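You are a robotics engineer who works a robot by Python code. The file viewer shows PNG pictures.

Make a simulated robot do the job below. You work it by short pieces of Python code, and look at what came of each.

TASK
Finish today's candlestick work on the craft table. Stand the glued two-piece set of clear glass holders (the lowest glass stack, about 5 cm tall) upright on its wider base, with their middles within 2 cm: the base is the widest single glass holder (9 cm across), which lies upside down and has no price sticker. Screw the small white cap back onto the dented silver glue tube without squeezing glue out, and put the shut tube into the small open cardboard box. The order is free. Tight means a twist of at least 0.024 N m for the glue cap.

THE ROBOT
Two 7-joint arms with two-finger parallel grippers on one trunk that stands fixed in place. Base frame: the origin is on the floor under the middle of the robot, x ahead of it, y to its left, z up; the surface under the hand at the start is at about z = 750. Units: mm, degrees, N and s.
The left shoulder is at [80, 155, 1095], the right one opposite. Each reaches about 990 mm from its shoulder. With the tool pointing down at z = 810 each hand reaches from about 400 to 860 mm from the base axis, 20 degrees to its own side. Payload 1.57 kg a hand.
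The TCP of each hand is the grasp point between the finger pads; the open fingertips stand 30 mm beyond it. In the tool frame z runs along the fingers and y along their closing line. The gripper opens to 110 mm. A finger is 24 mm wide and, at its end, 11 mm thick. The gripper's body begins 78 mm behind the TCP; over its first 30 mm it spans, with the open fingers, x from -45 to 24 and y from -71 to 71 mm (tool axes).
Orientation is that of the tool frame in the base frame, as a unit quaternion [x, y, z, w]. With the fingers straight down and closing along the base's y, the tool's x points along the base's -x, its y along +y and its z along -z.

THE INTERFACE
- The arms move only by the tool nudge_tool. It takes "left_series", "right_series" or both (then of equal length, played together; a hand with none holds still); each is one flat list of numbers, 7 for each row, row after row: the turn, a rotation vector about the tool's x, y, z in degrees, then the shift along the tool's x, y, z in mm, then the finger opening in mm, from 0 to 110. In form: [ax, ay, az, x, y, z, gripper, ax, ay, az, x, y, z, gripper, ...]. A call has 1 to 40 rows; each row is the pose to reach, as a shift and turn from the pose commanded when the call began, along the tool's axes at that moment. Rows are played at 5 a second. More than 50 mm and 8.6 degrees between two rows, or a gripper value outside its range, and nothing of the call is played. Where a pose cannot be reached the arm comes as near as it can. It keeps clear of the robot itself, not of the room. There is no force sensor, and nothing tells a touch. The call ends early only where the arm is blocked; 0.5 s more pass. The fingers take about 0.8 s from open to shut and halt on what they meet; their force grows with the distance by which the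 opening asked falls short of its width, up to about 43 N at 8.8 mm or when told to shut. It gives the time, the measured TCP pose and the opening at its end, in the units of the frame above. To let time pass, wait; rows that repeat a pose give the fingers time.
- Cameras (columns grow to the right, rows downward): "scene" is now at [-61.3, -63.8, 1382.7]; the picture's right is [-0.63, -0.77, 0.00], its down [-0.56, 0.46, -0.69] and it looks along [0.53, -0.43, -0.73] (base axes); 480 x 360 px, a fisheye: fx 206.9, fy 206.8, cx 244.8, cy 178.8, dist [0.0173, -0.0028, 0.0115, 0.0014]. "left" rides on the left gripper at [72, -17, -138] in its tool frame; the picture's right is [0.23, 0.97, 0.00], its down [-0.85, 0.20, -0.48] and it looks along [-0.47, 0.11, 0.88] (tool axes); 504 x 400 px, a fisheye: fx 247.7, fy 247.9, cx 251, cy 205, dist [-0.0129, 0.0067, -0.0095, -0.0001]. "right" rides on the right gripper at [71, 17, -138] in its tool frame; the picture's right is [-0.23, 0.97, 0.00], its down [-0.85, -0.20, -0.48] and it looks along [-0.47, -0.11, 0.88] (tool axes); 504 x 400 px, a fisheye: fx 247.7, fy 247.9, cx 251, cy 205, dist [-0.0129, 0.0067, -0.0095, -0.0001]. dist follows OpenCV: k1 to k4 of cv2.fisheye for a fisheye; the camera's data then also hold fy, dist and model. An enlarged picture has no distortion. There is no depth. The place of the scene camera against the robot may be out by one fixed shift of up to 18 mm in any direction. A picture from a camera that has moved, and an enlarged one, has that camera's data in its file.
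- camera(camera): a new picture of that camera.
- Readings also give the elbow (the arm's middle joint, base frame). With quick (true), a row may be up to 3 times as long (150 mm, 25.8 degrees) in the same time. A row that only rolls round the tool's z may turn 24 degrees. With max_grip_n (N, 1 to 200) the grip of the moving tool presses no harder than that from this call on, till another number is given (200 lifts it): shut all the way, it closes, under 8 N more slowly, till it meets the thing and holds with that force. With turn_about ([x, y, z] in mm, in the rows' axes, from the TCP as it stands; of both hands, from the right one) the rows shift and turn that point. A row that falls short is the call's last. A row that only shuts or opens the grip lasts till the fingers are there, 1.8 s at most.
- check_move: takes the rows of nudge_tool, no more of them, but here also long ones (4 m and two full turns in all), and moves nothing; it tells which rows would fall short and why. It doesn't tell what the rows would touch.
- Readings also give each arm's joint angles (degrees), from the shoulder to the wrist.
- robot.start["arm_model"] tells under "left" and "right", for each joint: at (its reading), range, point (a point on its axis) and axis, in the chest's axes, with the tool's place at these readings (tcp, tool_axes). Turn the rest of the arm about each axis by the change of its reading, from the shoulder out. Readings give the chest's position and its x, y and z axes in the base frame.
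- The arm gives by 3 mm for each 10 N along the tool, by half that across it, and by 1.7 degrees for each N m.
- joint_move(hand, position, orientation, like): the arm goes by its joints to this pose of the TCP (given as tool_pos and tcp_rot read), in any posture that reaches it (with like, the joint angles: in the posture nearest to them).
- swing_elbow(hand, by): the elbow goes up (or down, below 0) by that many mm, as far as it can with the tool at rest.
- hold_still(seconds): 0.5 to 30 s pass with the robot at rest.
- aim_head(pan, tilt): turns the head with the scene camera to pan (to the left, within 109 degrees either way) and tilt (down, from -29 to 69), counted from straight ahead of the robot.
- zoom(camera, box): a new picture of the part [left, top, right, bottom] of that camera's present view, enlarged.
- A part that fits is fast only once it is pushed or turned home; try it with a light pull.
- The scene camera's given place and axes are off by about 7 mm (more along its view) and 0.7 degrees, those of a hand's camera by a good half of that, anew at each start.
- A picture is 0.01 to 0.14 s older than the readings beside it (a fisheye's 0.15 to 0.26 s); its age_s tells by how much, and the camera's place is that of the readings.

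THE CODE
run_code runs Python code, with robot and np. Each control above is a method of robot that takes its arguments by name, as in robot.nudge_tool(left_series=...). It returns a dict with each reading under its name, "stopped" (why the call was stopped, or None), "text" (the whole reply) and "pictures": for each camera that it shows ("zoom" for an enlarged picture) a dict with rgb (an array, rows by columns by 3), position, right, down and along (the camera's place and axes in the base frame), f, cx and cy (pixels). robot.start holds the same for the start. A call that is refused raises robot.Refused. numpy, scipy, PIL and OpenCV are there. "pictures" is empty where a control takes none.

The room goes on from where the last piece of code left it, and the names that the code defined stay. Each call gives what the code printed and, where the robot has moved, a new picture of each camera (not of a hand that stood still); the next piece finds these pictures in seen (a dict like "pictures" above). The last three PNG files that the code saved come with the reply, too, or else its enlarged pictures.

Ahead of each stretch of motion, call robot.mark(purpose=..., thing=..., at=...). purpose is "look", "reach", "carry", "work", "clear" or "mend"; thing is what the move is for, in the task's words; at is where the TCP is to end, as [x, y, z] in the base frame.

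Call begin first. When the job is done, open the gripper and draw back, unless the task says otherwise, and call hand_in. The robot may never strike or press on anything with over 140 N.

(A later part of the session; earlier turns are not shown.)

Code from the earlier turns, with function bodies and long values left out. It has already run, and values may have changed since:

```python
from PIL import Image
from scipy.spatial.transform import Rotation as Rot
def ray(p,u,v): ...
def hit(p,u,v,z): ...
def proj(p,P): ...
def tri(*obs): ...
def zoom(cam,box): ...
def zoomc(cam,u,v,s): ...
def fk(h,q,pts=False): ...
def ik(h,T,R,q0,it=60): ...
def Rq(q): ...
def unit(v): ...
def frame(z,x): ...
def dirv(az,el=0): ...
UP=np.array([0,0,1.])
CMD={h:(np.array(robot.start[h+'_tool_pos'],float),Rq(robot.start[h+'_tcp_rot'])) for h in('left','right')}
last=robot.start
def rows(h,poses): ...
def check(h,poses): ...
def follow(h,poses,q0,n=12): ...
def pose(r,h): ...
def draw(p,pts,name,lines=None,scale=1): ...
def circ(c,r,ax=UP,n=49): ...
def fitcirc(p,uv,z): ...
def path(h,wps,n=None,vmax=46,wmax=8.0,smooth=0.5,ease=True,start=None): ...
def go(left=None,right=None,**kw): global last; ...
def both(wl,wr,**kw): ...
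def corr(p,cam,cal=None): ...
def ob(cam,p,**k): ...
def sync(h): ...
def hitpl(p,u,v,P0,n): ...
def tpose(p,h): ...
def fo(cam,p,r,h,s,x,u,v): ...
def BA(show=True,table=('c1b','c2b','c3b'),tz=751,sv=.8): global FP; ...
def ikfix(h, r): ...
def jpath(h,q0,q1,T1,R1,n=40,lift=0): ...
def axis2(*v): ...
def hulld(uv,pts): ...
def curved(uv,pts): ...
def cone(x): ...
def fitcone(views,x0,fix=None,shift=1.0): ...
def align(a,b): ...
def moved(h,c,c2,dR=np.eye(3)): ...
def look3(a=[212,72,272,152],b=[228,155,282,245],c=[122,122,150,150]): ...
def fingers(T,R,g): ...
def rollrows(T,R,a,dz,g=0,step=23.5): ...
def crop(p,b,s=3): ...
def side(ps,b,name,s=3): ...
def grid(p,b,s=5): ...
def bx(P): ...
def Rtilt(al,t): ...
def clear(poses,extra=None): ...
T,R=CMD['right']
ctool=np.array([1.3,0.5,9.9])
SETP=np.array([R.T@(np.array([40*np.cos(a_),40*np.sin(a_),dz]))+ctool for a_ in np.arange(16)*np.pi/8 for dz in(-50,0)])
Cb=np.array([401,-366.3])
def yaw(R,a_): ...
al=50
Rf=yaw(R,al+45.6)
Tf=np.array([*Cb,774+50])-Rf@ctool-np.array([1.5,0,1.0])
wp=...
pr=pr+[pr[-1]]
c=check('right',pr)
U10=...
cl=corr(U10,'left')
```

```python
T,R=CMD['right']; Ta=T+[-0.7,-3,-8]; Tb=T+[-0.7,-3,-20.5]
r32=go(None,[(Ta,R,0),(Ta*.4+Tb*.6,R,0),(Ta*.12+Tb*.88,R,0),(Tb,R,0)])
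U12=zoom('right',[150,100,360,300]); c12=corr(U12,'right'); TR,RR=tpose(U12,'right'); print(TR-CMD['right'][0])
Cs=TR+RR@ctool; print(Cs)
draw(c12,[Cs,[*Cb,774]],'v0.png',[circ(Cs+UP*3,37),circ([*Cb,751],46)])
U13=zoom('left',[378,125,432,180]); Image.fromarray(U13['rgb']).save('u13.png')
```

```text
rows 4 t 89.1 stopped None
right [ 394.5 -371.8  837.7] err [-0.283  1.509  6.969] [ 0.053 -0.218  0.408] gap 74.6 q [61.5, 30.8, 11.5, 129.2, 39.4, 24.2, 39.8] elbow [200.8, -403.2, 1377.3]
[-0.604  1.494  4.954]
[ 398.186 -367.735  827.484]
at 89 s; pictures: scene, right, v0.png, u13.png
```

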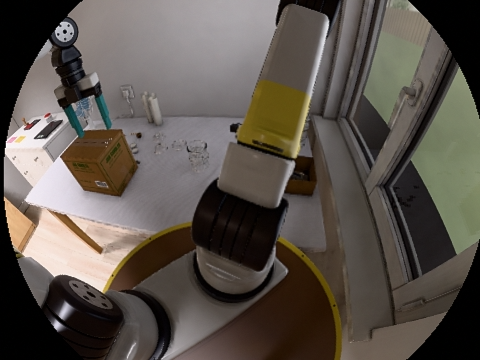

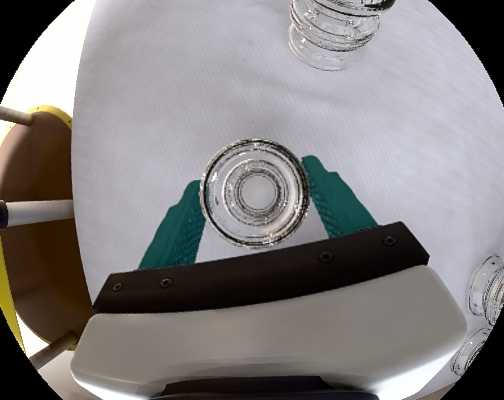

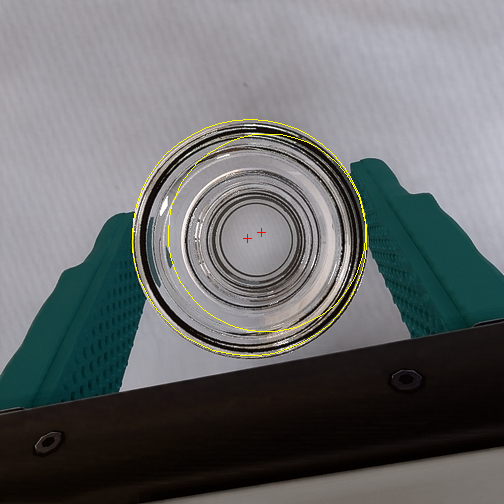

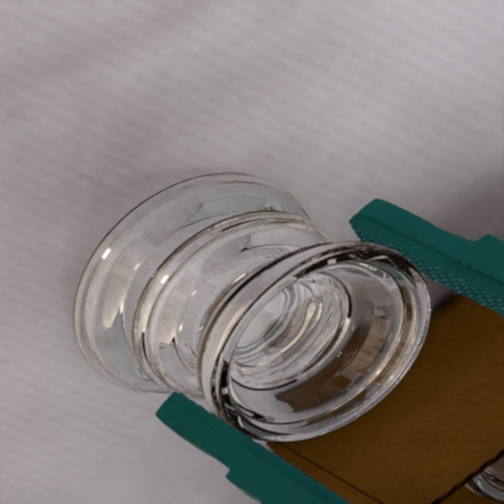

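```python
cl=corr(U13,'left')
print('base',fitcirc(cl,[(73,325),(85,272),(120,222),(170,187),(220,174),(270,182),(300,208),(88,365),(130,391)],753))
print('set bottom',fitcirc(cl,[(133,335),(145,290),(180,248),(230,218),(275,211),(310,220),(143,372),(170,393)],780.5))
T,R=CMD['right']; T1=T+UP*3.5
robot.mark(purpose='clear',thing='glued two-piece set of glass holders',at=[float(v) for v in T1-R[:,2]*110+UP*30])
r33=go(None,[(T1,R,0),(T1,R,108)])
U14=zoom('right',[150,100,360,300]); U15=zoom('left',[378,125,432,180])
```

```text
base (array([ 394.828, -360.864]), np.float64(46.2), np.float64(0.22))
set bottom (array([ 394.818, -361.804]), np.float64(38.1), np.float64(0.11))
rows 2 t 90.0 stopped None
right [ 395.2 -371.6  834.1] err [ 0.417  1.709 -0.131] [0.039 0.204 0.17 ] gap 108.4 q [61.1, 30.8, 11.2, 129.3, 39.5, 23.9, 40.2] elbow [196.2, -403.9, 1374.6]
at 90 s; pictures: scene, right, 222_zoom.png, 223_zoom.png
```

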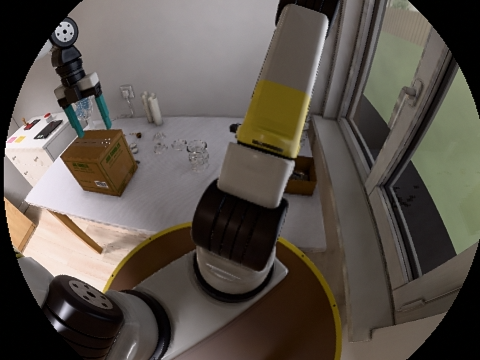

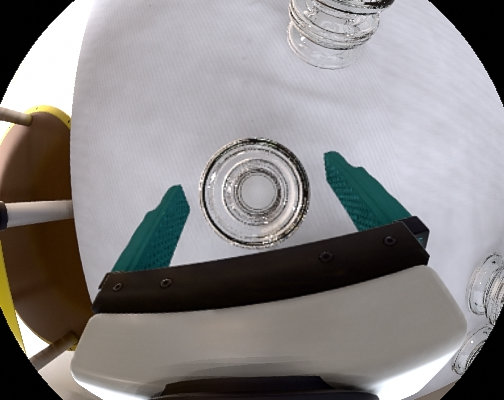

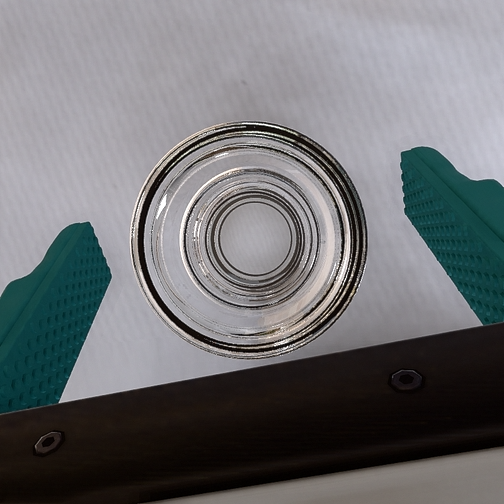

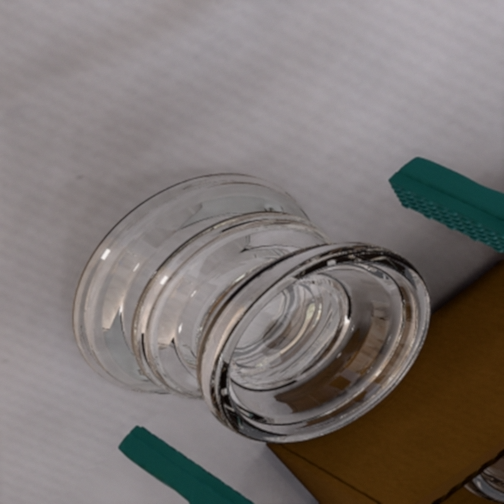

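```python
T,R=CMD['right']
pr=path('right',[(T-R[:,2]*60,R,108),(T-R[:,2]*150+UP*20,R,108)],vmax=30)
c=check('right',pr)
if 'every row' in c['text']:
    r34=go(None,pr)
    X1=zoom('left',[375,120,480,235]); X2=zoom('right',[190,90,330,230]); X3=zoom('left',[415,160,480,230])
```

```text
every row is in reach
rows 7 t 91.8 stopped None
right [ 349.2 -422.2  990.4] err [-1.81   3.275  2.518] [-0.062  0.157  0.146] gap 108.4 q [60.2, 9.8, 1.2, 124.0, 26.8, 50.7, 51.4] elbow [134.4, -302.6, 1457.7]
at 92 s; pictures: scene, right, 227_zoom.png, 228_zoom.png, 229_zoom.png
```

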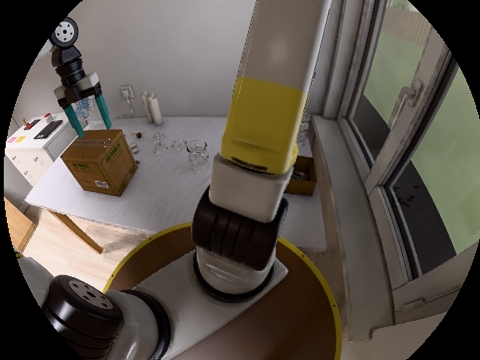

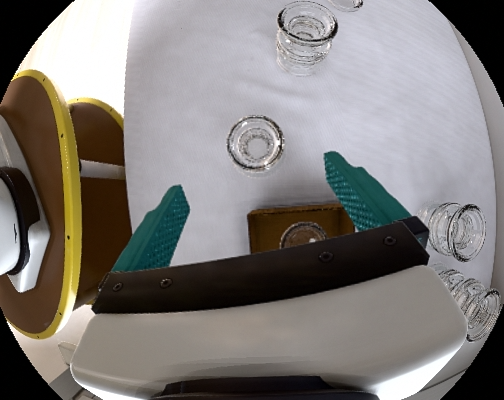

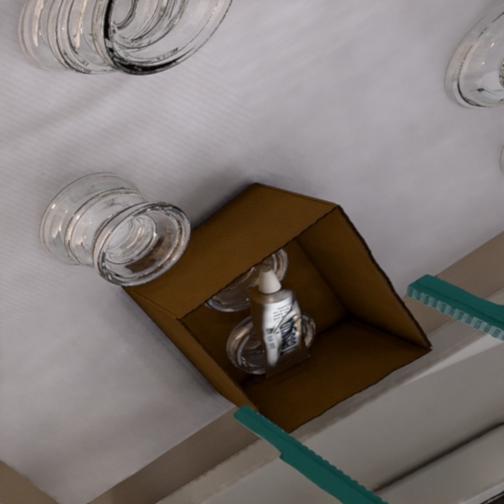

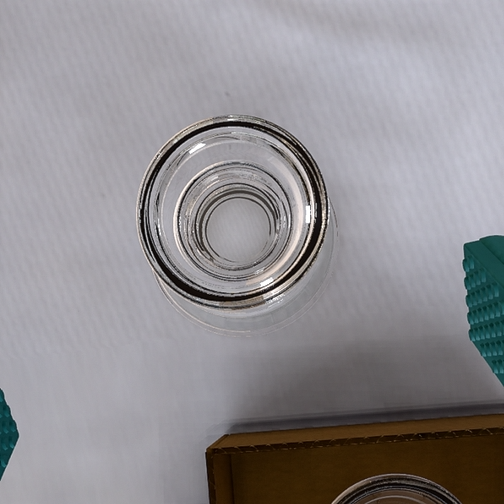

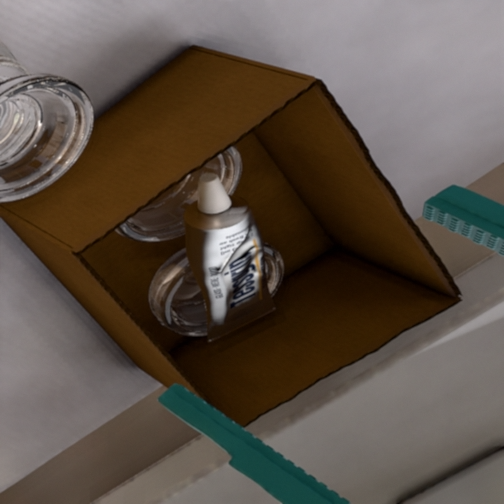

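```python
cx=corr(X2,'right')
print('set top',fitcirc(cx,[(136,215),(150,162),(190,125),(238,115),(290,135),(320,172),(329,215),(312,268),(275,300),(228,309),(175,292),(146,255)],831))
print('base rim',fitcirc(cx,[(157,280),(185,316),(245,336),(300,313),(330,275),(339,230)],753))
Y=zoom('right',[410,190,504,345]); cy=corr(Y,'right')
draw(cy,[],'v0.png',[circ([499,-693,855],44.3),circ([419,-778,910],47)])
Y2=zoom('right',[265,0,350,85]); draw(corr(Y2,'right'),[],'v1.png',[circ([585,-319,855],43.8)])
```

```text
set top (array([ 396.192, -369.197]), np.float64(37.9), np.float64(0.36))
base rim (array([ 397.892, -365.848]), np.float64(46.8), np.float64(0.42))
at 92 s; pictures: v0.png, v1.png
```

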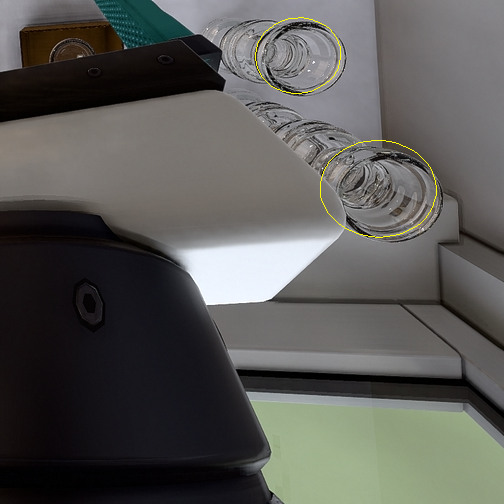

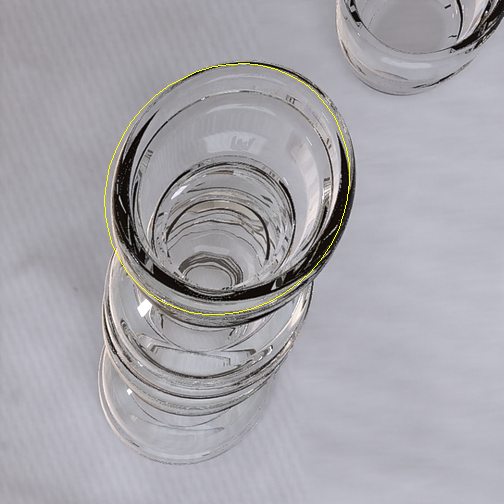

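Request:
hand_in()

```text
Handed in.
```

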